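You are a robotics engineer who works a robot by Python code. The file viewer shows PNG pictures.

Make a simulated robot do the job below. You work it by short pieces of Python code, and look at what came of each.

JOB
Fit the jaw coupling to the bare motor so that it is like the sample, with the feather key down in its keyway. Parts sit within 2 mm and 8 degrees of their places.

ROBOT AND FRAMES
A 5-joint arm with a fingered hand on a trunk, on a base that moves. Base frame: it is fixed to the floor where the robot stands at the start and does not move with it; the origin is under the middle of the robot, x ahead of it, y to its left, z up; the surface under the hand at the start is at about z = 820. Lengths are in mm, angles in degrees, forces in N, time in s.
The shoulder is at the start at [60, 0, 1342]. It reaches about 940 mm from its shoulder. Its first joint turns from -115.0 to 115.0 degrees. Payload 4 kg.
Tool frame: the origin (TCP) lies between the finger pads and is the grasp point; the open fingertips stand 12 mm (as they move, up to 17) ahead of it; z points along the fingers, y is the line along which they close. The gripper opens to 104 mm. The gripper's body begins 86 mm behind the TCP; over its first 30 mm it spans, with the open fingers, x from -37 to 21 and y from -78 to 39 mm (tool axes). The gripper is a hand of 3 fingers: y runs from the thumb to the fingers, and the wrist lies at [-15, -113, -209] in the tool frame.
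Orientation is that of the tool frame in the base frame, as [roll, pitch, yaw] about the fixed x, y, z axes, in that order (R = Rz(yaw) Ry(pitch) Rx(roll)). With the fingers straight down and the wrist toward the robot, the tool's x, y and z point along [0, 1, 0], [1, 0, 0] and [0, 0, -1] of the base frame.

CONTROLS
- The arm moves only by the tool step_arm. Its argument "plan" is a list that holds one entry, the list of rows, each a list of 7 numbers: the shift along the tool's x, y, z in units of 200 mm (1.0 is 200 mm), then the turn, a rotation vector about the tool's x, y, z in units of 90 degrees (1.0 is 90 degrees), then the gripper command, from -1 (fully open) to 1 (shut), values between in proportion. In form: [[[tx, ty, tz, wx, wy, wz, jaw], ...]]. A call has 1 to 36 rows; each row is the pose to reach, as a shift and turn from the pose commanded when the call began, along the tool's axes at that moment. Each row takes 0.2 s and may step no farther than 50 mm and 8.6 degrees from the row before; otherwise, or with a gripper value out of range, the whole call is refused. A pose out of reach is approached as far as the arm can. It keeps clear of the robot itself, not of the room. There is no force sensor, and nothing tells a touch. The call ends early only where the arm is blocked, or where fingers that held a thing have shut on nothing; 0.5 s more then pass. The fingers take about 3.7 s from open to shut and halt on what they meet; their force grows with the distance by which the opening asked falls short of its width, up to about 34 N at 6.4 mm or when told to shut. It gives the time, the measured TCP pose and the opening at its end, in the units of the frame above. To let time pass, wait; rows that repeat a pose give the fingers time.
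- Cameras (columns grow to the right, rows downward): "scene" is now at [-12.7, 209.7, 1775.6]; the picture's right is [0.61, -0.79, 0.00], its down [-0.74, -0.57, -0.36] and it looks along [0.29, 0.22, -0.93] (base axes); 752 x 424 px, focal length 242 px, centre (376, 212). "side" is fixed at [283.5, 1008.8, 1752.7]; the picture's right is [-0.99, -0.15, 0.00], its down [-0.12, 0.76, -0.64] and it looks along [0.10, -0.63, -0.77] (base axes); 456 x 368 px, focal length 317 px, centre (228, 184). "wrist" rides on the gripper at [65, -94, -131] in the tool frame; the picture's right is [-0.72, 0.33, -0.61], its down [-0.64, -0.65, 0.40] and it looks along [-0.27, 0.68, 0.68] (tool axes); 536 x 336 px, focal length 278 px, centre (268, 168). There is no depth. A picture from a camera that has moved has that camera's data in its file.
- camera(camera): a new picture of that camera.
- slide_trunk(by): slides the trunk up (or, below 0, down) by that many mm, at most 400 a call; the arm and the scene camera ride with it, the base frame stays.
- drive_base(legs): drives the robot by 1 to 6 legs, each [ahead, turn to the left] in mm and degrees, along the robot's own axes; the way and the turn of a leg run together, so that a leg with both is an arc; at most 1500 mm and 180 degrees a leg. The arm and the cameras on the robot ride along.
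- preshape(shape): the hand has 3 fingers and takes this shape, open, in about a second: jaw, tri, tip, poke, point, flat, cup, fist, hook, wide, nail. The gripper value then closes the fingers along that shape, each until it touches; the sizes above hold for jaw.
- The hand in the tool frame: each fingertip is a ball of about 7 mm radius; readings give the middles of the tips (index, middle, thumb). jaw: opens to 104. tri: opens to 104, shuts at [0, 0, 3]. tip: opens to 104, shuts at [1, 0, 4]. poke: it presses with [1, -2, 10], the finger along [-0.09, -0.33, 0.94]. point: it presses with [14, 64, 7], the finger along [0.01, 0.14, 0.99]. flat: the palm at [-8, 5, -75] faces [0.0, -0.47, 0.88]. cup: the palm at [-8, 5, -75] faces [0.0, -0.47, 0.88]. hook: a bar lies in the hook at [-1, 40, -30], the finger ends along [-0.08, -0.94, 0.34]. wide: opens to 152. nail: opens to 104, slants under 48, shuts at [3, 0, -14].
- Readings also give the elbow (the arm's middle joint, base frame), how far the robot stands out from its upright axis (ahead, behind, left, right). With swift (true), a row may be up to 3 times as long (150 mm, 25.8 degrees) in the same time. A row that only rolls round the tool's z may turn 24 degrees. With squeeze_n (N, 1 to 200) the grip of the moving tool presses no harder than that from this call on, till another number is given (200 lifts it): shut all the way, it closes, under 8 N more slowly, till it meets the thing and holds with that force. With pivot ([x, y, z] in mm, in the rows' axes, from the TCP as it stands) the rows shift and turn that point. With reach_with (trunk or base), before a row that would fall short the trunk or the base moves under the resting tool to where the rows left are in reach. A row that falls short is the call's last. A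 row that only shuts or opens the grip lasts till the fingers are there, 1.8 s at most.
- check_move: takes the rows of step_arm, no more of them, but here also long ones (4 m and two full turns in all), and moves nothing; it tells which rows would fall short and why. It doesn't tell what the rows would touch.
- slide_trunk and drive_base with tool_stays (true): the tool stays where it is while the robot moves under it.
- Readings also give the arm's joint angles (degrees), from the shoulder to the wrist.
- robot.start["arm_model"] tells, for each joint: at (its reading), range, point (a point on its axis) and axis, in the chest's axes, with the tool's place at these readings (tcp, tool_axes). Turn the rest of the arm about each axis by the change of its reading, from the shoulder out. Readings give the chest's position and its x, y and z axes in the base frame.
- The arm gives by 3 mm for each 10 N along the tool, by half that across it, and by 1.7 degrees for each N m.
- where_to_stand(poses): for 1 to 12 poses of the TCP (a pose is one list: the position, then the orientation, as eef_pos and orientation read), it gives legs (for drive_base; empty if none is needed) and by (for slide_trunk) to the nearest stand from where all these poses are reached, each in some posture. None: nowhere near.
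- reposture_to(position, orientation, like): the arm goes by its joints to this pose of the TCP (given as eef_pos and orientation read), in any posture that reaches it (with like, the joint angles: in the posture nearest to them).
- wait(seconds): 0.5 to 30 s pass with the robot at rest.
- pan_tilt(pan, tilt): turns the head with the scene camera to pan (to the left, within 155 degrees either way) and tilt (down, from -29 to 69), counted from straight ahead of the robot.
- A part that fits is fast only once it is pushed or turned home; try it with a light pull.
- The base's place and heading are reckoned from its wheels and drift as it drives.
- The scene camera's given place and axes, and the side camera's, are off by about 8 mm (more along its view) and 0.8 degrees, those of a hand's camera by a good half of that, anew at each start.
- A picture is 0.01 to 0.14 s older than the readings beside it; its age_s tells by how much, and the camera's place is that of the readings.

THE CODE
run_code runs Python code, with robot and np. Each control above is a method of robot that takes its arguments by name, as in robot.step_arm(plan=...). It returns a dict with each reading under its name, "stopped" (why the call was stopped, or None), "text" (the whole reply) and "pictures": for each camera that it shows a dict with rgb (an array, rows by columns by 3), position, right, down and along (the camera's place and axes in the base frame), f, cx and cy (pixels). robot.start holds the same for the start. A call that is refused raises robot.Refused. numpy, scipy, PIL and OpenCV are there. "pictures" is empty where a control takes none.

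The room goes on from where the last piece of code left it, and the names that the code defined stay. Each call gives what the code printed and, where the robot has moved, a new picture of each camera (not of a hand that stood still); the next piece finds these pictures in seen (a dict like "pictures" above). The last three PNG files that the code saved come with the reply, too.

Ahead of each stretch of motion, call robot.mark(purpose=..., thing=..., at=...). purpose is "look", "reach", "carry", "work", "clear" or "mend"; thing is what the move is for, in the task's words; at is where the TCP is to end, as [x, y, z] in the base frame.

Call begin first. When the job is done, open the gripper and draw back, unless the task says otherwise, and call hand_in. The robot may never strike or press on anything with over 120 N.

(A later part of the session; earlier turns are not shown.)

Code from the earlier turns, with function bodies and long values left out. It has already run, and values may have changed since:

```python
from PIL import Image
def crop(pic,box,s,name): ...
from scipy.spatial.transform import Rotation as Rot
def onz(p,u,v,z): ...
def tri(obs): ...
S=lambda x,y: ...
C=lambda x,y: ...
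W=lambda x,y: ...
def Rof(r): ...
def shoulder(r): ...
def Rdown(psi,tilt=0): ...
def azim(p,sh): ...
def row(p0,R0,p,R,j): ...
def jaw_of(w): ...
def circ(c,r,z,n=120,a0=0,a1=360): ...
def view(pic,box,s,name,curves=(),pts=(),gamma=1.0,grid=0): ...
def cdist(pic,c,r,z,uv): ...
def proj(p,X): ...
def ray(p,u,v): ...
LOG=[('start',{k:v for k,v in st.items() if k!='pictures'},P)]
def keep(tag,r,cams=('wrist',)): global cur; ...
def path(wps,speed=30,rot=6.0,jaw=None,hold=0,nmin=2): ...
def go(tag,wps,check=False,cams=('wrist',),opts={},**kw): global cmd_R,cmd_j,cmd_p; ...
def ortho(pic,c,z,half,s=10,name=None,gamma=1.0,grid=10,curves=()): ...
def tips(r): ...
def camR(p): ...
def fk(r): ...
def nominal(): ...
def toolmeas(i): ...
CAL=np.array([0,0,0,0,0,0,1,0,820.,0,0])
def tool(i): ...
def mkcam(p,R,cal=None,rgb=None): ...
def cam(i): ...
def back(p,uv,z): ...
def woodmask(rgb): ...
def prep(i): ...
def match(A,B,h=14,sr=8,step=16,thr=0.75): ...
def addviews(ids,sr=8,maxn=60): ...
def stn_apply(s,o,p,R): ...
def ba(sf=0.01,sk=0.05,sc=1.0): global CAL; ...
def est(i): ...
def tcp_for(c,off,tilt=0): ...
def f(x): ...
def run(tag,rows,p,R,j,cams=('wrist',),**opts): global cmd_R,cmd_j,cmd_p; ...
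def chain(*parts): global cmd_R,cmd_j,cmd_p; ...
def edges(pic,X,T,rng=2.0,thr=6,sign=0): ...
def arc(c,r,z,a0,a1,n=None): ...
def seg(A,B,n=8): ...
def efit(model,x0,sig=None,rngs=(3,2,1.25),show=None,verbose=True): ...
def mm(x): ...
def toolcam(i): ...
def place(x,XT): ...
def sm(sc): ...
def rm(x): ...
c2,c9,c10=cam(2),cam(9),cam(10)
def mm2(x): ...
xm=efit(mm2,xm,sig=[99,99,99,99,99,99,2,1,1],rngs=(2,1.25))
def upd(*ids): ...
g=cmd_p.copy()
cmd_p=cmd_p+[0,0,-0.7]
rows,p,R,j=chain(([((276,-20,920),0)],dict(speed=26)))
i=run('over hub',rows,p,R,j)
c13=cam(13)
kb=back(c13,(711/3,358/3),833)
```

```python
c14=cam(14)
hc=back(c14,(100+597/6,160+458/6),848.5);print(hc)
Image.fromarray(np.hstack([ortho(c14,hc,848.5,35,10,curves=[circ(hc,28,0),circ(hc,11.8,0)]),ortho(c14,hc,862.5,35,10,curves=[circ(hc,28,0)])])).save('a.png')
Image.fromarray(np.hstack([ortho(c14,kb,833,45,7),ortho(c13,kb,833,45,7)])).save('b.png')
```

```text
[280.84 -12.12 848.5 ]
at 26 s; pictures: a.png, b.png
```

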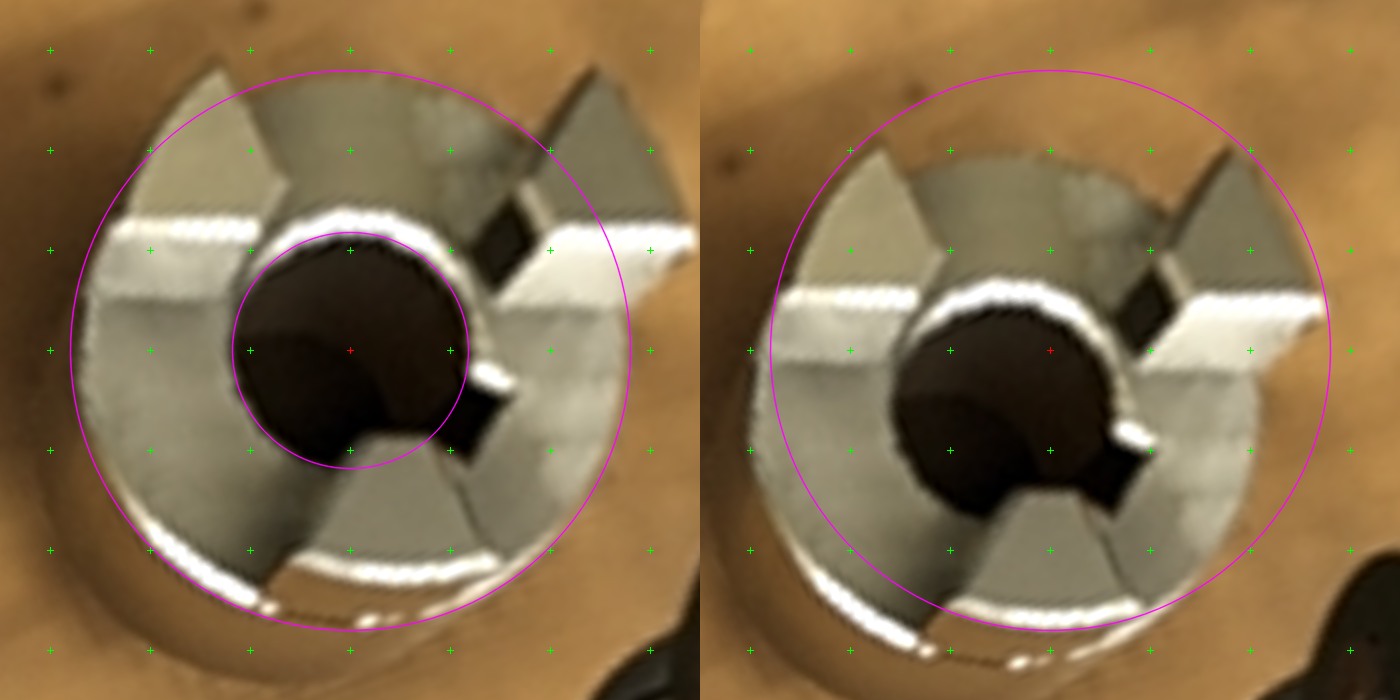

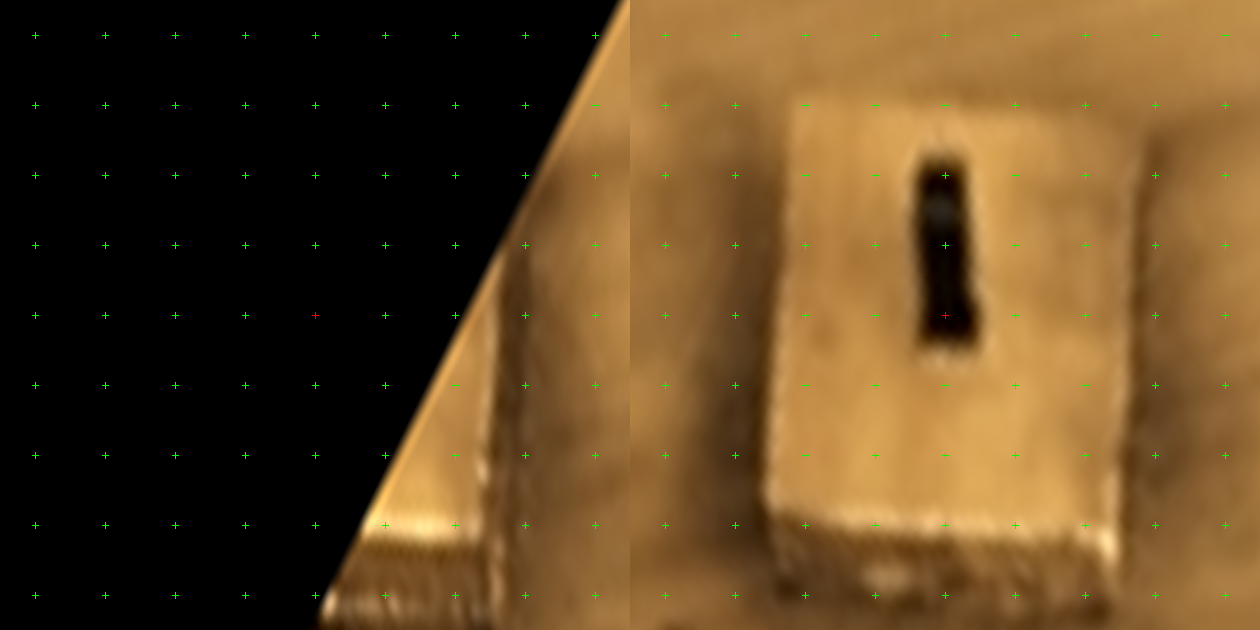

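```python
def rz(a): return Rot.from_euler('z',a,degrees=True).as_matrix()
def jawedges(R,off,rin,z,ang):
    """edges of the top of a jaw centred on direction ang: ccw side, cw side, outer arc, inner"""
    out={}
    for nm,sg in (('ccw',1),('cw',-1)):
        Q=rz(ang+30*sg);a=np.sqrt(rin**2-off**2)+1.5;b=np.sqrt(R*R-off*off)-1.5
        out[nm]=seg(Q@[a,-sg*off,z],Q@[b,-sg*off,z],8)
    out['out']=arc((0,0),R,z,ang-15,ang+15,8)
    return out
def put(c,yaw,XT,tilt=(0,0)):
    Q=Rot.from_rotvec([tilt[0],tilt[1],0],degrees=True).as_matrix()@rz(yaw);return XT[0]@Q.T+c,XT[1]@Q.T
def hub14(x):
    c=[x[0],x[1],CAL[8]];R,h,hj,off,rb=x[3:8]
    J=[jawedges(R,off,14,h+hj,a) for a in (60,180,300)]  # keyway at 0
    L=[J[0]['ccw'],J[0]['out'],J[1]['cw'],J[1]['out'],J[2]['ccw'],arc((0,0),R,h,85,135),arc((0,0),R,h,-10,30),arc((0,0),rb,h,190,280),arc((0,0),R,0,235,275)]
    return [(c14,*put(c,x[2],a)) for a in L]
xh=efit(hub14,[280.8,-12.1,239.5,27,27,14,5,11.8],sig=[9,9,9,2,2,2,1,1],show='a.png')
```

```text
fit [281.69 -13.05 238.83  27.03  25.97  13.44   5.3   12.59] sd [0.12 0.12 0.22 0.11 0.44 0.26 0.1  0.1 ] med px 0.1266224086141571
at 26 s; pictures: a.png
```

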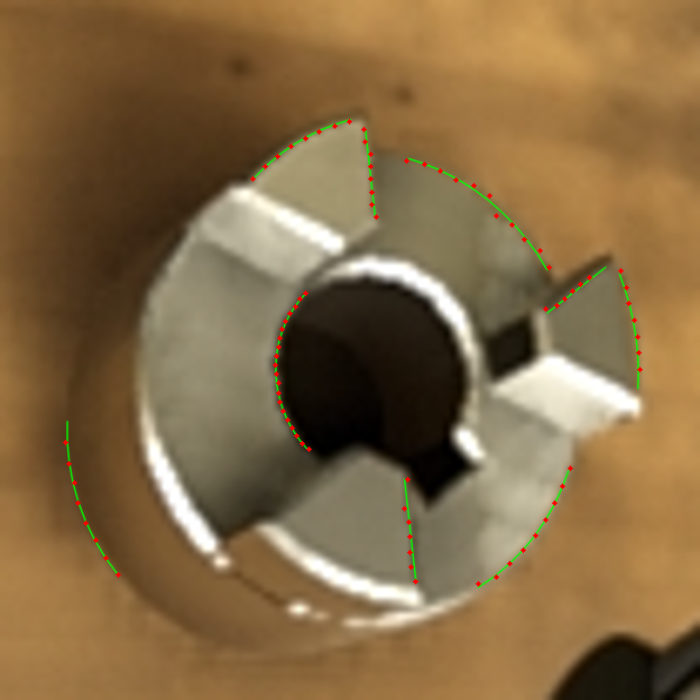

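```python
cmd_p=cmd_p+[-0.6,-0.5,-0.6]
g=tcp_for([281.5,-12.8,843.5],np.array([-1.5,-1.0,0]));print(g)
robot.mark(purpose='reach',thing='steel hub',at=g.round(1).tolist())
rows,p,R,j=chain(([(g+[0,0,32],0)],dict(speed=16,jaw=jaw_of(76))))
i=run('near hub',rows,p,R,j)
upd(i);print(tool(i)[0])
def hubwire(c,yaw,tilt=(0,0),R=27,h=26.5,hj=13.5,off=5.1):
    L=[arc((0,0),R,0,0,360,90),arc((0,0),R,h,0,360,90),arc((0,0),11.8,h,0,360,60)]
    for a in (60,180,300):
        t=np.degrees(np.arcsin(off/R));t2=np.degrees(np.arcsin(off/14.))
        X=np.vstack([arc((0,0),R,h+hj,a-30+t,a+30-t,10)[0],arc((0,0),14,h+hj,a+30-t2,a-30+t2,3)[0]]);X=np.vstack([X,X[:1]]);L.append((X,X))
    X=np.array([[11,4.3,h],[16,4.3,h],[16,-4.3,h],[11,-4.3,h]]);L.append((X,X))
    return [put(c,yaw,a,tilt)[0] for a in L]
view(cam(i),(150,160,310,310),6,'a.png',hubwire([281.5,-12.8,CAL[8]],238.8));
```

```text
[282.67 -11.43 843.5 ]
15 near hub t 27.3 pos [283.0, -11.7, 874.9] ori [-179.9, -0.2, 83.0] w 77.1 stopped None
   q [6.8, 99.8, 0.0, 124.0, 0.0, -80.7, 0.1] chest [0.9, -0.2, 1460.4] base [1.6, -3.3, -0.1] tips [[5.6, 44.4, 3.6], [-11.0, 44.6, 4.1], [-0.2, -46.0, 3.0]]
   rows 4 est [282.61 -11.66 875.45] err [-0.07 -0.23 -0.05] [ 0.15  0.07 -0.11]
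{(2, 15): 5, (10, 15): 3, (11, 15): 3, (12, 15): 4, (13, 15): 40, (14, 15): 40}
cal [-2.841, 1.376, 0.662, 0.204, 0.237, 0.463, 1.0, 0.0, 821.456, 0.263, -0.144] 
sd [0.496, 0.625, 0.719, 0.078, 0.071, 0.067, 0.0, 0.0, 0.979, 0.315, 0.264] 
med err 0.06576105834203443 tips [[0.6, -0.3], [-0.5, 0.4], [1.0, 0.2], [-0.0, -1.0]] {0: array([0., 0., 0.])}
last pose corr [[ 0.02 -0.4  -0.   -0.07 -0.03  0.03]
 [ 1.3   0.26  0.78  0.04  0.02  0.03]
 [ 0.09  0.36  0.06  0.01 -0.08 -0.03]
 [-0.34 -0.28  0.16 -0.04 -0.04  0.09]]
[281.95 -11.84 875.65]
at 27 s; pictures: scene, wrist, side, a.png
```

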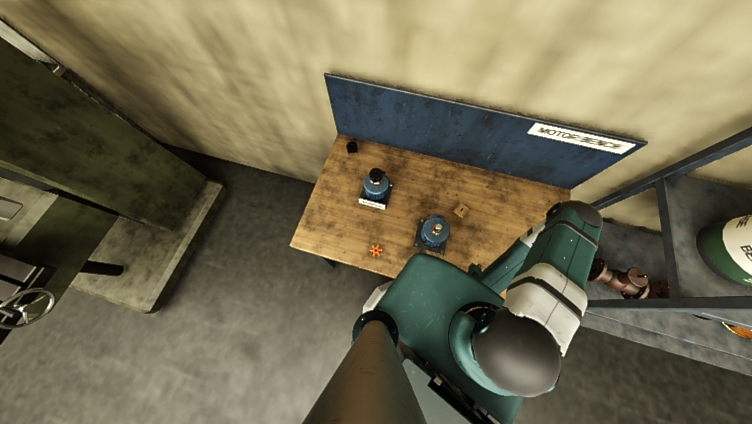

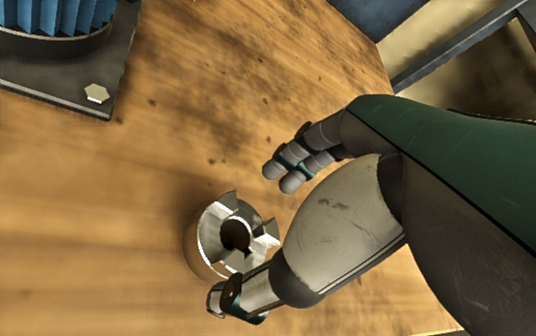

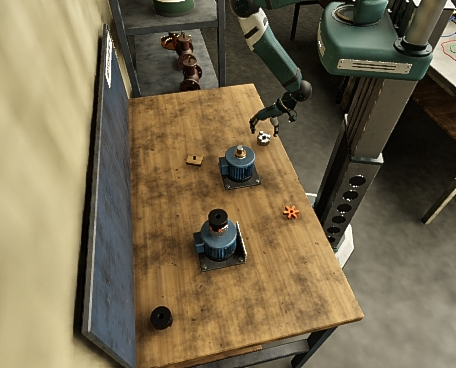

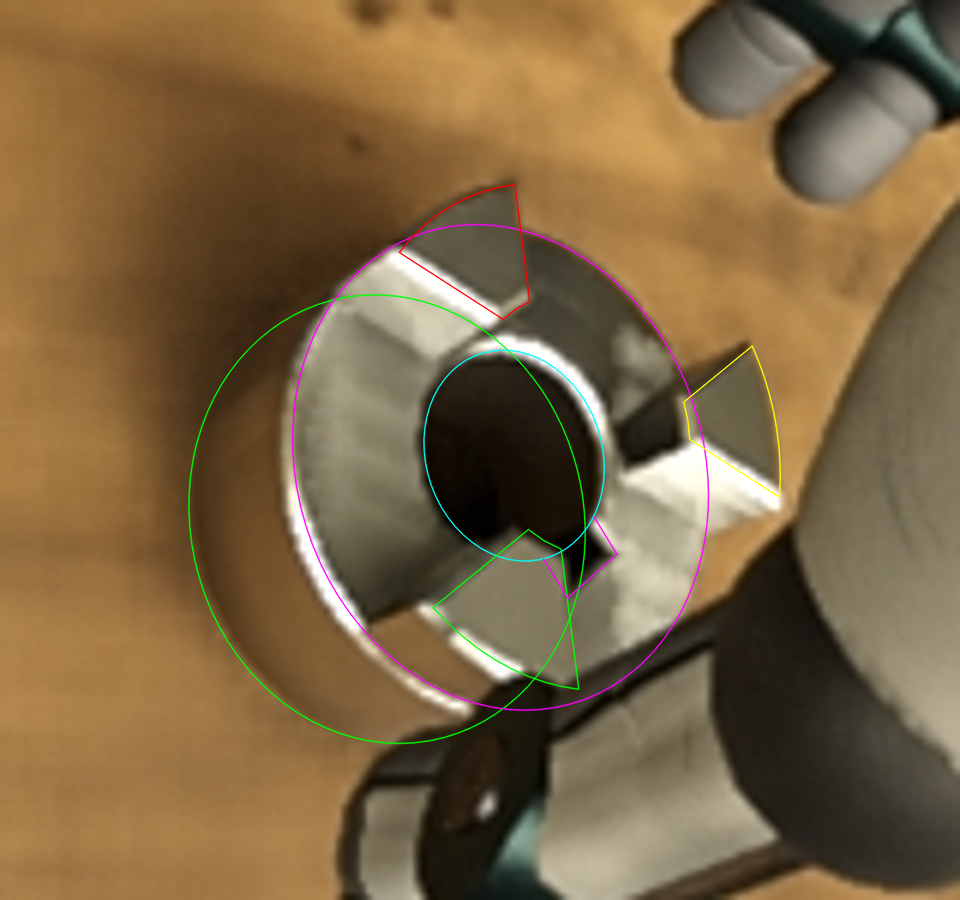

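```python
rows,p,R,j=chain(([(g,0)],dict(speed=10)))
rows.append(rows[-1][:6]+[1.0])
i=run('grip hub',rows,p,R,1.0,squeeze_n=20)
upd(i);print(tool(i)[0])
view(cam(i),(170,150,330,300),6,'a.png',hubwire([281.5,-12.8,CAL[8]],238.8));
```

```text
16 grip hub t 30.4 pos [283.5, -11.3, 843.3] ori [-179.9, -0.2, 83.0] w 47.1 stopped None
   q [6.8, 104.4, 0.0, 117.8, 0.0, -79.1, 0.2] chest [0.9, -0.2, 1460.4] base [1.6, -3.3, -0.1] tips [[6.2, 31.9, 4.1], [-10.7, 32.1, 4.1], [0.5, -32.2, 3.8]]
   rows 5 est [283.08 -11.42 843.4 ] err [ 0.41  0.01 -0.1 ] [ 0.11 -0.01 -0.07]
{(13, 16): 40, (14, 16): 40, (15, 16): 40}
cal [-3.157, 1.26, 0.739, 0.245, 0.223, 0.447, 1.0, 0.0, 821.448, 0.279, -0.084] 
sd [0.471, 0.59, 0.709, 0.075, 0.069, 0.064, 0.0, 0.0, 0.955, 0.311, 0.258] 
med err 0.06589521203539807 tips [[0.5, -0.4], [-0.6, 0.2], [0.9, 0.0], [-0.1, -1.1]] {0: array([0., 0., 0.])}
last pose corr [[ 1.5   0.34  0.71  0.04  0.02  0.02]
 [ 0.44  0.44  0.01  0.01 -0.07 -0.03]
 [ 0.05 -0.19  0.02 -0.02 -0.04  0.08]
 [-1.26 -0.3   0.28 -0.02 -0.01  0.01]]
[282.1  -11.57 843.71]
at 30 s; pictures: scene, wrist, side, a.png
```

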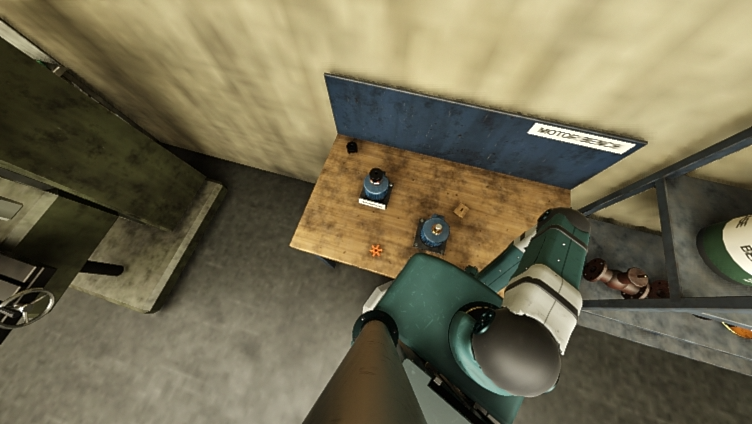

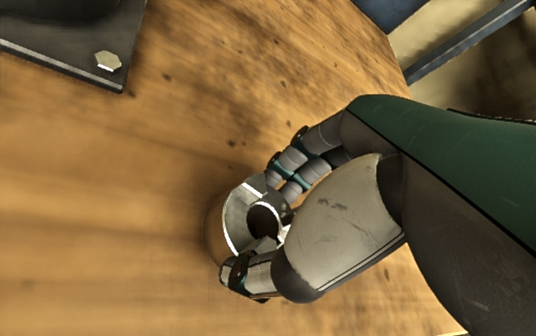

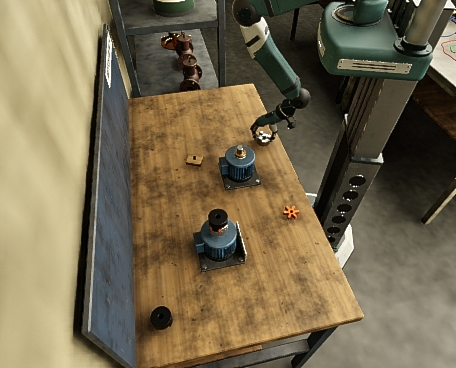

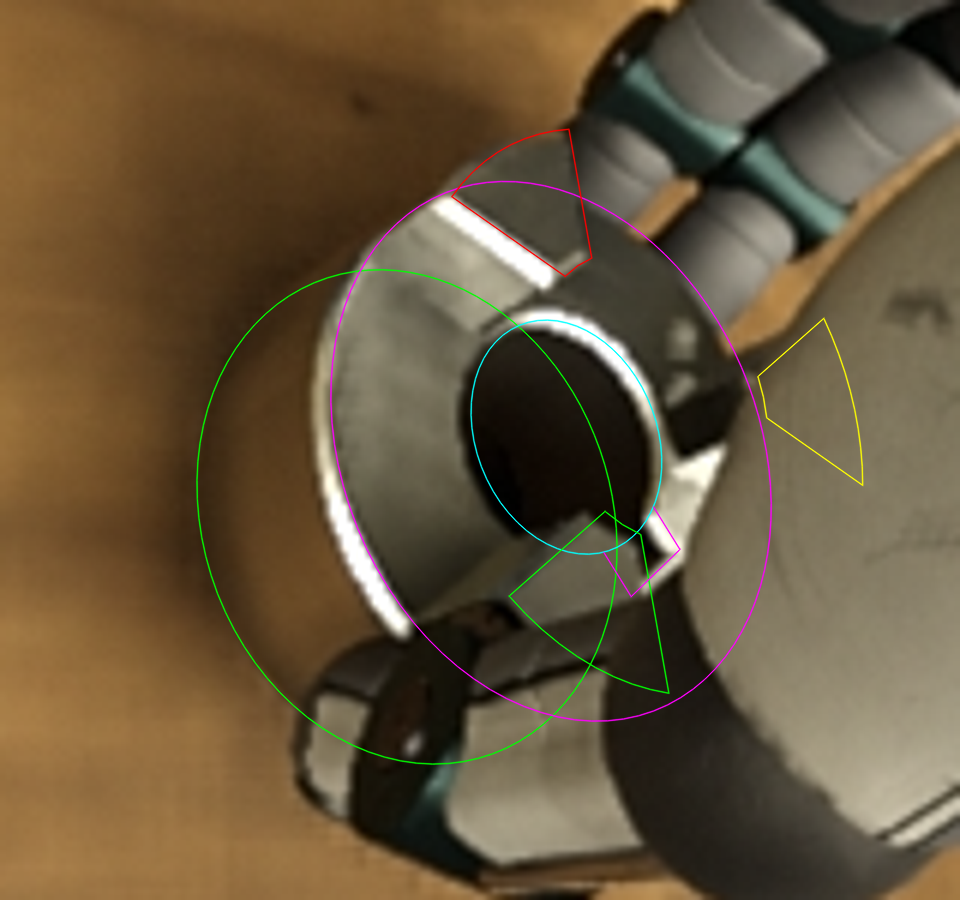

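```python
g=tcp_for([361.0,184.2,1001],np.array([-1,-1.0,0]));print(g)
robot.mark(purpose='carry',thing='steel hub',at=[361.5,185.5,960])
rows,p,R,j=chain(([(cmd_p+[0,0,14],0)],dict(speed=8)),([((288,3,950),0),((325,100,1014),0),(g+[-5,-14,8],0),(g,0)],dict(speed=24)))
print(robot.check_move(plan=[rows])['text'])
i=run('hub over shaft',rows,p,R,j)
upd(i);print(tool(i)[0])
Image.fromarray(np.hstack([view(cam(k),(170,150,310,300),5,None) for k in (16,17)])).save('a.png')
```

```text
[ 361.39  185.56 1001.  ]
every row is in reach
fingertips at the last pose, as now bent (base frame): [[387.0, 207.0, 997.0], [396.0, 192.0, 997.0], [334.0, 170.0, 998.0]]
17 hub over shaft t 34.7 pos [361.6, 186.6, 999.7] ori [-179.8, 0.0, 118.9] w 46.3 stopped None
   q [-29.2, 67.5, 0.0, 132.5, 0.0, -56.8, 0.2] chest [0.1, 0.9, 1461.2] base [1.6, -3.3, -0.1] tips [[6.2, 31.9, 4.1], [-10.7, 32.1, 4.1], [0.5, -32.2, 3.8]]
   rows 20 est [ 361.55  186.66 1000.64] err [ 0.16  1.1  -0.36] [-0.09  0.23 -0.18]
{(0, 17): 40, (1, 17): 40, (2, 17): 40, (9, 17): 40, (10, 17): 40, (11, 17): 40, (12, 17): 40, (13, 17): 40, (14, 17): 10}
cal [-3.191, 1.273, 0.778, 0.25, 0.216, 0.443, 1.0, 0.0, 821.38, 0.272, -0.078] 
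sd [0.468, 0.579, 0.702, 0.074, 0.068, 0.064, 0.0, 0.0, 0.933, 0.309, 0.253] 
med err 0.06503076681235559 tips [[0.5, -0.4], [-0.5, 0.2], [0.9, 0.0], [-0.1, -1.1]] {0: array([0., 0., 0.])}
last pose corr [[ 0.46  0.44  0.01  0.01 -0.07 -0.04]
 [ 0.07 -0.19  0.02 -0.03 -0.04  0.08]
 [-1.24 -0.3   0.28 -0.02 -0.01  0.01]
 [-0.19 -0.28  0.01  0.06  0.04  0.07]]
[ 361.47  186.44 1000.24]
at 35 s; pictures: scene, wrist, side, a.png
```

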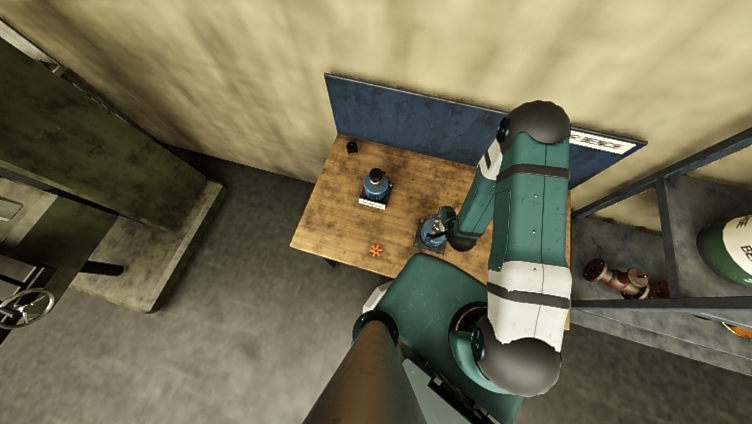

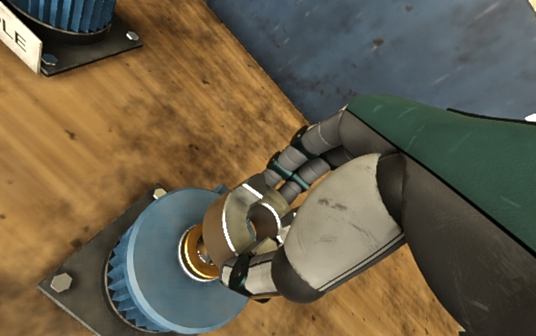

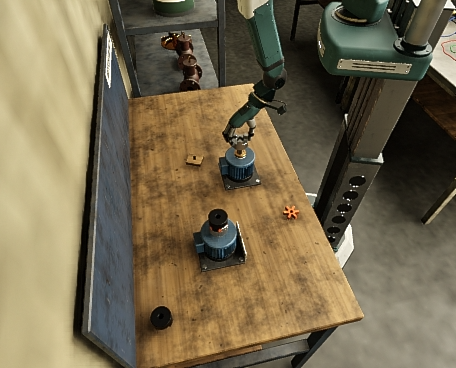

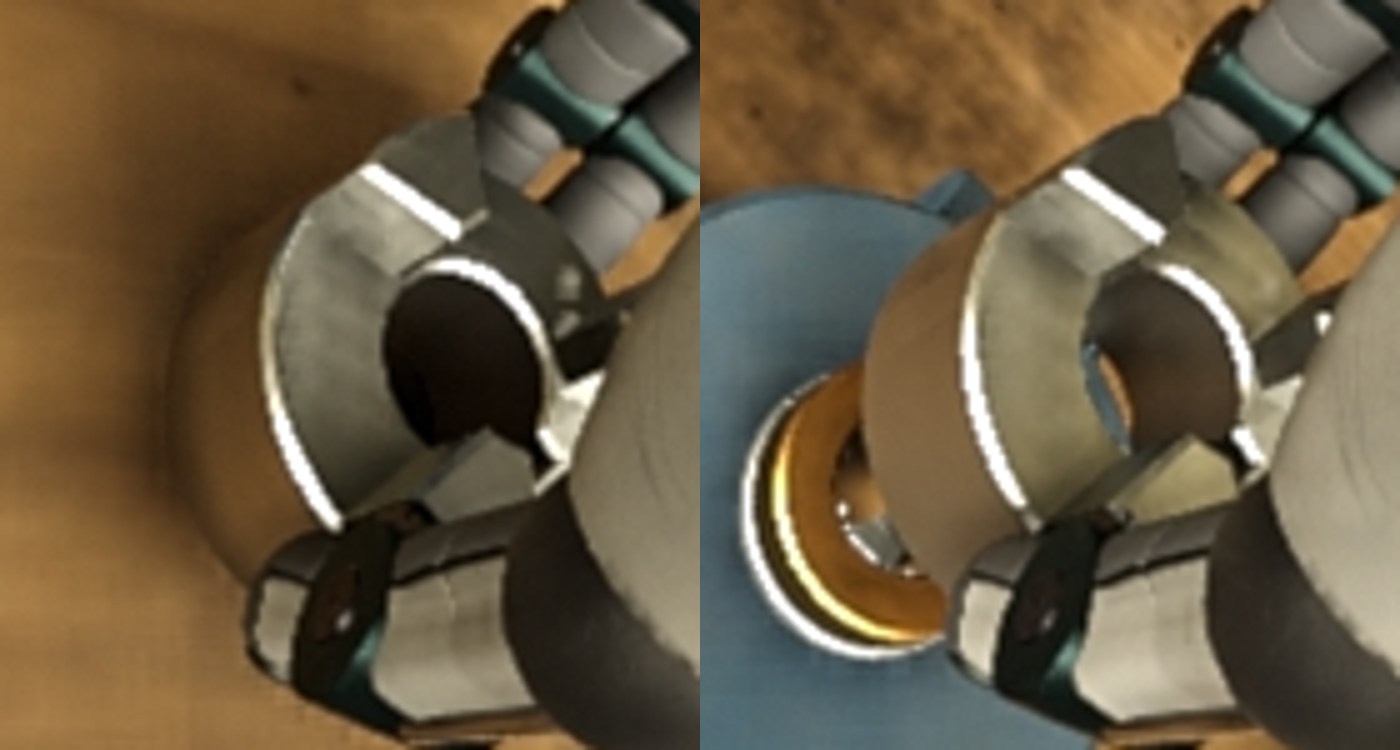

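```python
def fitshaft():
    global c2,c9,c10,c13,xm
    c2,c9,c10,c13=cam(2),cam(9),cam(10),cam(13)
    def m(x): return mm2(x)+[(c13,*arc(x[:2],x[2],x[3],-60,110))]
    xm=efit(m,xm,sig=[99,99,99,99,99,99,2,1,1],rngs=(2,1.25))
fitshaft()
c14,c15,c16,c17=cam(14),cam(15),cam(16),cam(17)
def hubB(x):
    c=[x[0],x[1],CAL[8]];R,h,hj,off,rb=x[3:8]
    J=[jawedges(R,off,14,h+hj,a) for a in (60,180,300)]
    L=[J[0]['ccw'],J[0]['out'],J[1]['cw'],J[1]['out'],arc((0,0),R,h,85,130),arc((0,0),R,h,5,30),arc((0,0),rb,h,190,280),arc((0,0),R,0,235,275)]
    return hub14(x)+[(c15,*put(c,x[2],a)) for a in L]
xh=efit(hubB,xh,sig=[9,9,9,2,2,2,1,1],rngs=(2,1.25))
HR,HH,HJ,HO,HB=xh[3:8]
def hub17(x):
    J=[jawedges(HR,HO,14,HH+HJ,a) for a in (60,180,300)]
    L=[J[1]['cw'],J[1]['out'],J[2]['ccw'],arc((0,0),HR,HH,90,130),arc((0,0),HB,HH,205,280),arc((0,0),HR,0,215,280),arc((0,0),11.8,0,80,125,6)]
    return [(c17,*put(x[:3],x[3],a,x[4:6])) for a in L]
z17=tool(17)[0][2]-(tool(16)[0][2]-CAL[8])-0.3
x17=efit(hub17,[360.5,185.5,z17,275,0,0],sig=[9,9,.3,9,1,1],show='a.png')
print(xm[:2]-x17[:2])
```

```text
fit [360.29 184.07  10.96 965.55  21.89 930.22   0.76  55.35 919.17] sd [0.09 0.02 0.04 0.11 0.06 0.26 0.33 1.   1.  ] med px 0.1253728004219252
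fit [282.25 -13.11 238.56  26.98  25.99  13.39   5.24  12.62] sd [0.08 0.08 0.18 0.08 0.24 0.15 0.06 0.07] med px 0.12094294418640869
fit [361.17 184.94 977.73 274.57  -0.04   0.69] sd [0.19 0.19 0.24 0.41 0.32 0.2 ] med px 0.2138867284299758
[-0.89 -0.86]
at 35 s; pictures: a.png
```

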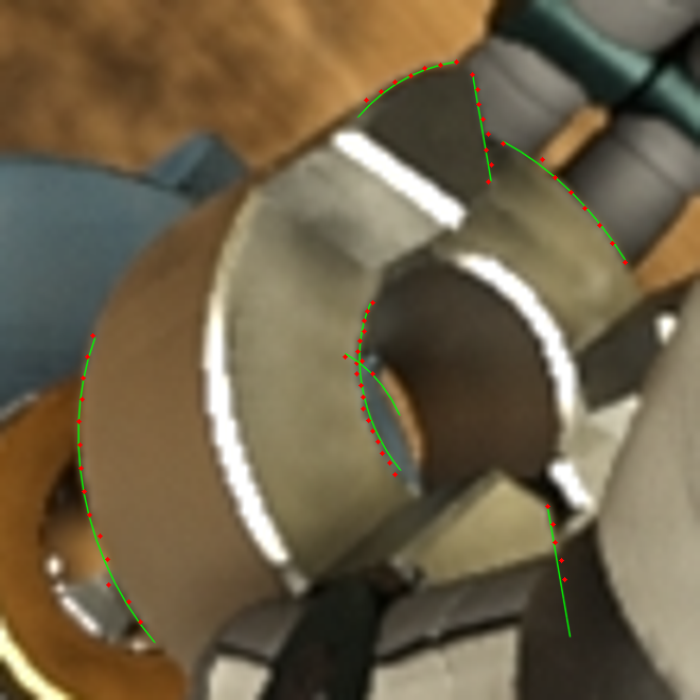

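```python
x17=efit(lambda x:hub17(x)[:-1],[361,185,z17,274.5,0,0],sig=[9,9,.3,9,1,1])
d=xm[:2]-x17[:2];print(d)
g=cmd_p+[d[0],d[1],0]
rows,p,R,j=chain(([(g+[0,0,-8],0),(g+[0,0,-19],0)],dict(speed=3.5)))
i=run('hub enters',rows,p,R,j)
upd(i);print(tool(i)[0])
view(cam(i),(170,150,330,300),6,'a.png',hubwire([xm[0],xm[1],z17+tool(i)[0][2]-tool(17)[0][2]],274.5,h=26));
```

```text
fit [361.15 184.79 977.74 273.26  -0.29   0.31] sd [0.24 0.21 0.27 0.49 0.35 0.22] med px 0.1734040122273864
[-0.86 -0.72]
18 hub enters t 36.3 pos [360.3, 185.6, 981.6] ori [-179.6, -0.2, 119.0] w 46.1 stopped None
   q [-29.2, 70.9, 0.0, 130.0, 0.0, -57.5, 0.3] chest [0.3, -0.7, 1461.2] base [1.6, -3.3, -0.1] tips [[6.0, 31.3, 3.7], [-10.7, 32.1, 4.1], [0.5, -32.2, 3.8]]
   rows 7 est [360.56 185.07 982.48] err [0.04 0.23 0.48] [-0.03  0.42 -0.11]
{(0, 18): 40, (1, 18): 40, (2, 18): 40, (9, 18): 40, (10, 18): 40, (11, 18): 40, (12, 18): 40, (13, 18): 40, (14, 18): 15, (15, 18): 3, (17, 18): 40}
cal [-3.175, 1.235, 0.729, 0.247, 0.221, 0.446, 1.0, 0.0, 821.467, 0.284, -0.083] 
sd [0.465, 0.572, 0.697, 0.073, 0.067, 0.063, 0.0, 0.0, 0.919, 0.307, 0.249] 
med err 0.06270285528816576 tips [[0.5, -0.4], [-0.6, 0.2], [0.9, 0.0], [-0.1, -1.2]] {0: array([0., 0., 0.])}
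last pose corr [[ 0.05 -0.21  0.02 -0.03 -0.04  0.08]
 [-1.26 -0.32  0.29 -0.02 -0.01  0.01]
 [-0.2  -0.34 -0.01  0.06  0.04  0.07]
 [ 0.12  0.48  0.15 -0.   -0.05  0.  ]]
[360.56 185.69 982.27]
at 36 s; pictures: scene, wrist, side, a.png
```

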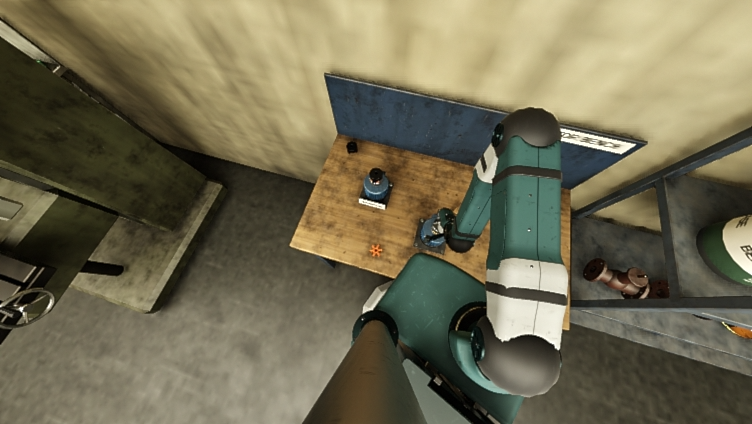

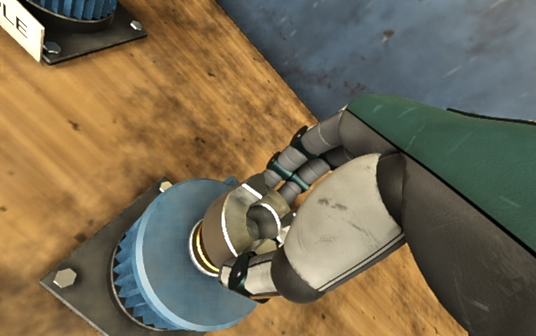

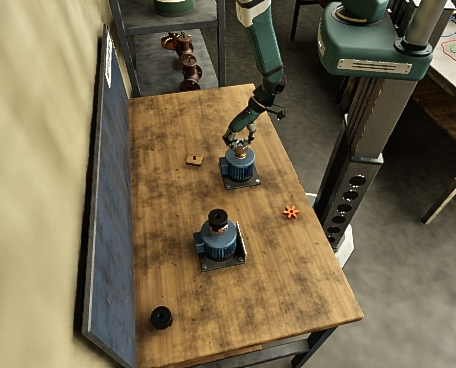

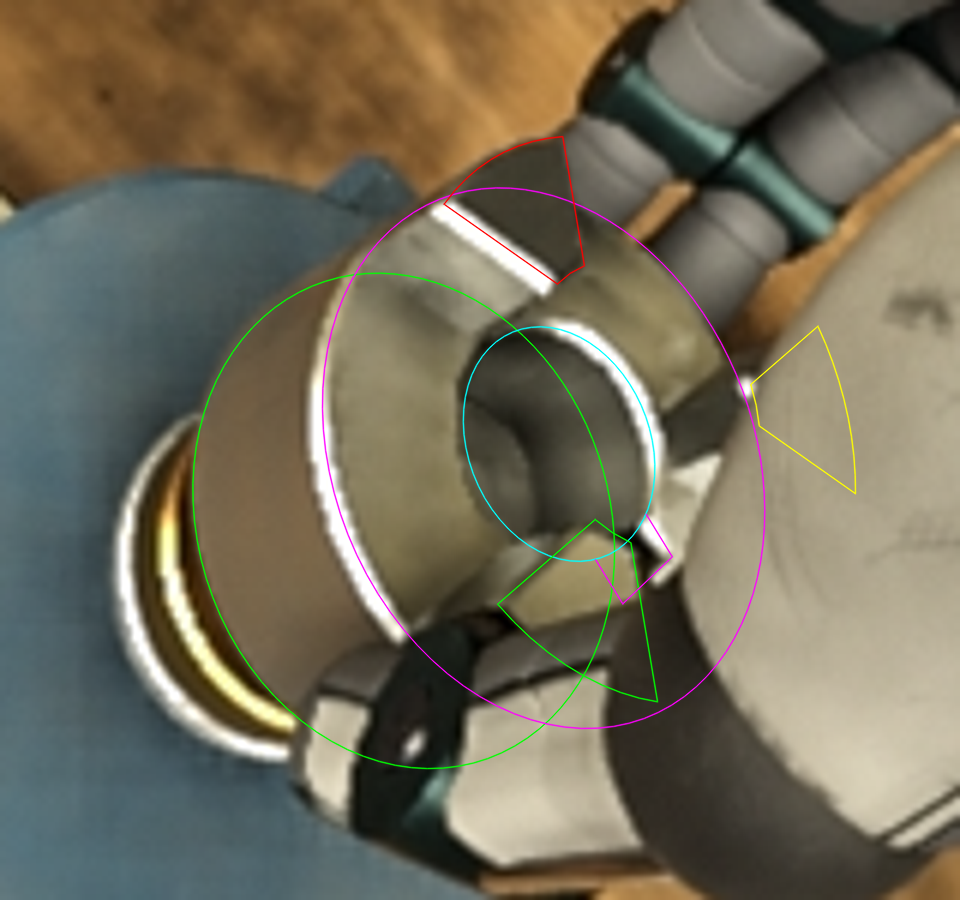

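```python
g=cmd_p+[-0.4,-0.1,0];g[2]=960.6
rows,p,R,j=chain(([(g+[0,0,16],0),(g,0)],dict(speed=5)))
i=run('hub down',rows,p,R,j)
upd(i);print(tool(i)[0])
view(cam(i),(170,150,330,300),6,'a.png',hubwire([xm[0],xm[1],938.3],274,h=26));
```

```text
19 hub down t 37.7 pos [360.6, 185.7, 963.6] ori [-179.8, -0.1, 119.0] w 46.1 stopped None
   q [-29.1, 74.4, 0.0, 127.2, 0.0, -58.5, 0.2] chest [-1.3, 1.1, 1460.5] base [1.6, -3.3, -0.1] tips [[6.0, 31.3, 3.7], [-11.0, 30.6, 3.6], [1.9, -32.4, 3.3]]
   rows 6 est [360.38 186.1  963.48] err [0.25 1.36 2.88] [ 0.    0.18 -0.15]
{(0, 19): 40, (1, 19): 40, (2, 19): 40, (9, 19): 40, (10, 19): 40, (11, 19): 40, (12, 19): 40, (13, 19): 40, (14, 19): 17, (15, 19): 4, (17, 19): 40, (18, 19): 40}
cal [-3.182, 1.244, 0.728, 0.253, 0.22, 0.441, 1.0, 0.0, 821.464, 0.295, -0.101] 
sd [0.462, 0.568, 0.693, 0.073, 0.066, 0.063, 0.0, 0.0, 0.91, 0.305, 0.245] 
med err 0.06140492362549628 tips [[0.5, -0.4], [-0.5, 0.2], [0.9, 0.0], [-0.1, -1.1]] {0: array([0., 0., 0.])}
last pose corr [[-1.25 -0.29  0.28 -0.02 -0.01  0.01]
 [-0.22 -0.29 -0.02  0.06  0.04  0.07]
 [ 0.11  0.52  0.13 -0.   -0.05  0.  ]
 [ 0.18 -0.56  0.06 -0.01  0.01  0.  ]]
[360.49 185.43 963.37]
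at 38 s; pictures: scene, wrist, side, a.png
```

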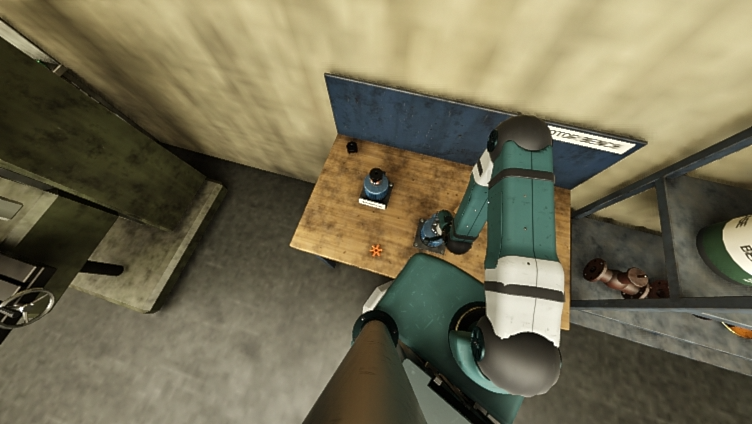

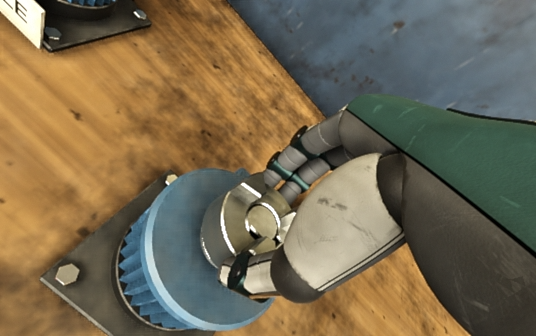

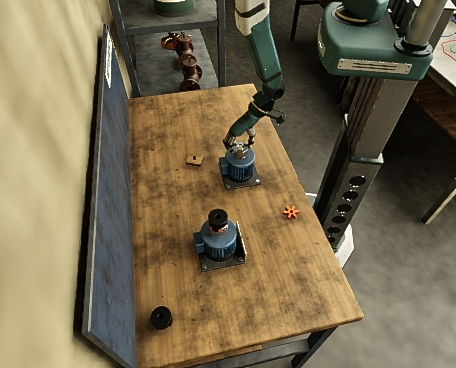

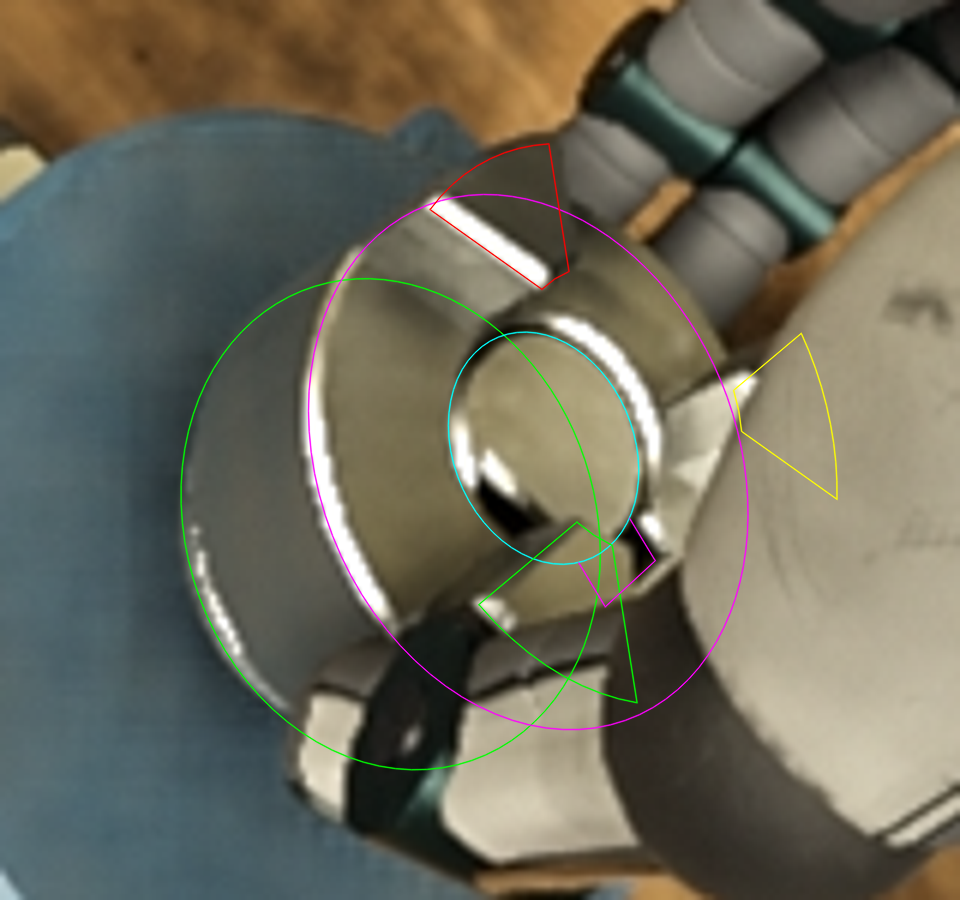

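```python
AX=np.array([360.3,184.1])
TH=np.array([0.2,-43.0,3.2])
def thumb_at(a,z,r=20.5): return tcp_for([AX[0]+r*np.cos(np.radians(a)),AX[1]+r*np.sin(np.radians(a)),z],TH)
robot.mark(purpose='reach',thing='jaw of the steel hub',at=thumb_at(30,976).round(1).tolist())
jw=jaw_of(70)
rows,p,R,j=chain(([(cmd_p+[0,0,36],0),(cmd_p+[18,10,46],0),(thumb_at(30,996),0)],dict(speed=16,jaw=jw)))
rows=[[0,0,0,0,0,0,jw]]+rows
print(robot.check_move(plan=[rows])['text'])
i=run('thumb over gap',rows,p,R,j)
upd(i);print(tool(i)[0])
view(cam(i),(80,216,280,336),6,'a.png',hubwire([xm[0],xm[1],940.3],274,h=26));
```

```text
every row is in reach
fingertips at the last pose, as now bent (base frame): [[441.0, 236.0, 995.0], [449.0, 221.0, 995.0], [388.0, 201.0, 996.0]]
20 thumb over gap t 40.5 pos [416.6, 216.0, 997.5] ori [-179.7, -0.1, 118.9] w 73.1 stopped None
   q [-29.0, 66.3, 0.0, 123.2, 0.0, -46.1, 0.1] chest [1.1, 0.8, 1461.7] base [1.6, -3.3, -0.1] tips [[5.6, 42.0, 3.8], [-10.9, 42.1, 4.1], [-0.1, -42.6, 3.0]]
   rows 9 est [416.96 215.62 997.45] err [ 1.23  0.54 -1.75] [-0.1   0.29 -0.23]
{(0, 20): 40, (1, 20): 40, (2, 20): 40, (9, 20): 40, (10, 20): 40, (11, 20): 40, (12, 20): 40, (13, 20): 40, (14, 20): 7, (17, 20): 40, (18, 20): 40, (19, 20): 40}
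cal [-3.217, 1.281, 0.763, 0.256, 0.213, 0.442, 1.0, 0.0, 821.379, 0.282, -0.1] 
sd [0.456, 0.551, 0.682, 0.07, 0.062, 0.061, 0.0, 0.0, 0.877, 0.301, 0.239] 
med err 0.06167495515804115 tips [[0.5, -0.4], [-0.5, 0.2], [0.9, 0.0], [-0.1, -1.1]] {0: array([0., 0., 0.])}
last pose corr [[-0.2  -0.28 -0.02  0.06  0.04  0.06]
 [ 0.13  0.54  0.12  0.   -0.05 -0.01]
 [ 0.19 -0.54  0.05 -0.01  0.01 -0.01]
 [-0.29 -0.16  0.31 -0.01 -0.01  0.12]]
[416.63 215.55 997.17]
at 41 s; pictures: scene, wrist, side, a.png
```

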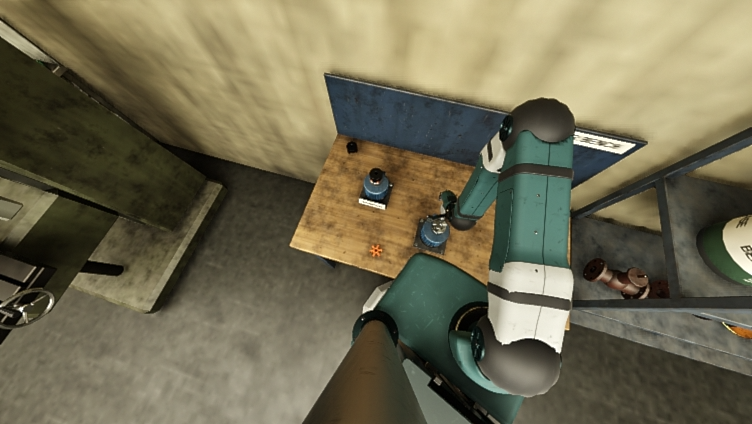

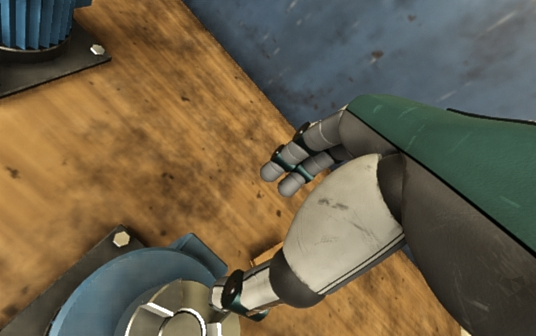

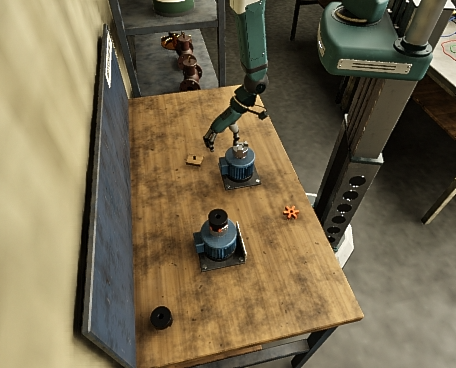

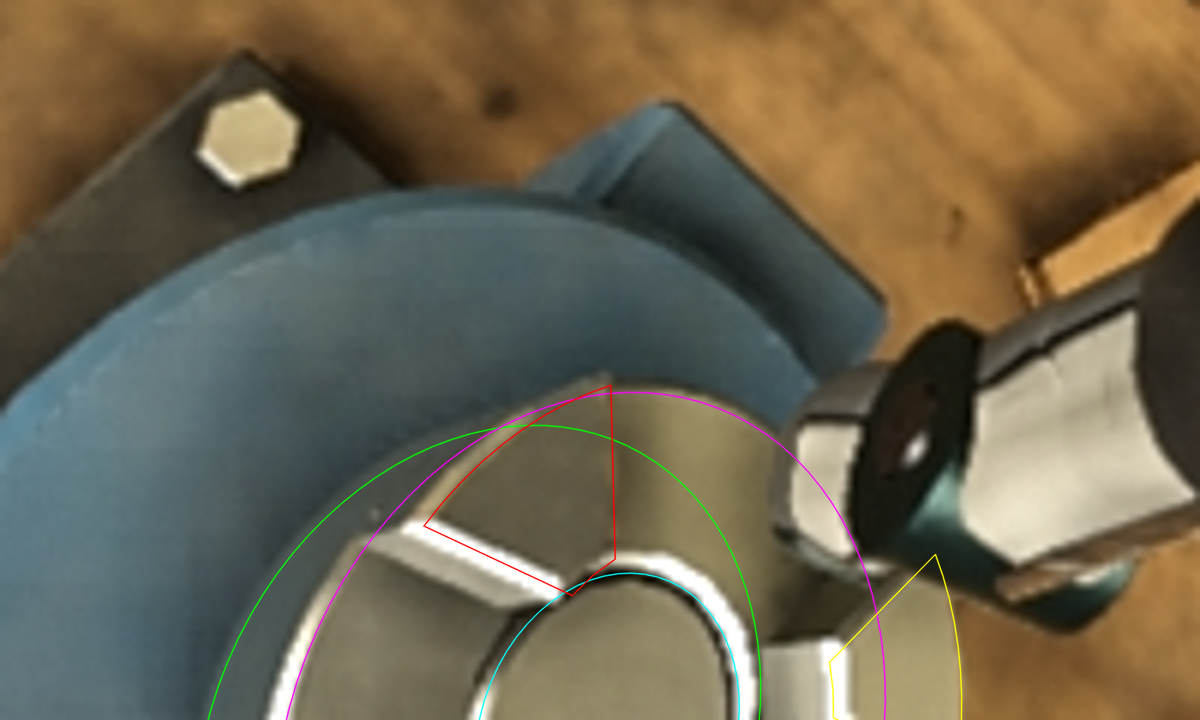

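```python
cmd_p=cmd_p+[0.6,0.4,-1.2]
TH=np.array([-0.1,-42.6,3.0])
robot.mark(purpose='work',thing='steel hub',at=thumb_at(297,977).round(1).tolist())
rows,p,R,j=chain(([(thumb_at(30,977),0)],dict(speed=7)),([(thumb_at(a,977),0) for a in np.linspace(20,-50,8)],dict(speed=3.2)))
i=run('turn hub',rows,p,R,j)
upd(i);print(tool(i)[0])
view(cam(i),(80,216,280,336),6,'a.png',hubwire([xm[0],xm[1],940.3],215,h=26));
ortho(cam(i),AX,966,32,14,'b.png');
```

```text
21 turn hub t 44.2 pos [414.8, 185.8, 981.1] ori [-179.9, -0.5, 114.2] w 70.0 stopped None
   q [-24.9, 69.3, 0.0, 123.8, 0.0, -50.2, 1.0] chest [-1.7, 4.0, 1460.8] base [1.6, -3.3, -0.1] tips [[5.6, 42.0, 3.8], [-10.9, 42.1, 4.1], [10.7, -38.5, 3.7]]
   rows 16 est [414.82 185.36 982.13] err [ 3.04 -1.69  2.13] [ 0.41  0.2  -1.63]
{(0, 21): 40, (1, 21): 40, (2, 21): 40, (9, 21): 40, (10, 21): 40, (11, 21): 40, (12, 21): 40, (13, 21): 40, (14, 21): 9, (17, 21): 40, (18, 21): 40, (19, 21): 40, (20, 21): 40}
cal [-3.131, 1.191, 0.725, 0.25, 0.226, 0.446, 1.0, 0.0, 821.503, 0.227, -0.138] 
sd [0.448, 0.544, 0.676, 0.069, 0.059, 0.06, 0.0, 0.0, 0.858, 0.295, 0.231] 
med err 0.060724893850541736 tips [[0.5, -0.5], [-0.6, 0.2], [0.9, -0.0], [-0.1, -1.2]] {0: array([0., 0., 0.])}
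last pose corr [[ 0.11  0.52  0.02  0.   -0.05 -0.01]
 [ 0.17 -0.58 -0.03 -0.01  0.01 -0.01]
 [-0.33 -0.23  0.23 -0.   -0.01  0.11]
 [ 0.03  0.43  1.12 -0.03 -0.05  0.07]]
[414.88 185.68 982.55]
at 44 s; pictures: scene, wrist, side, a.png, b.png
```

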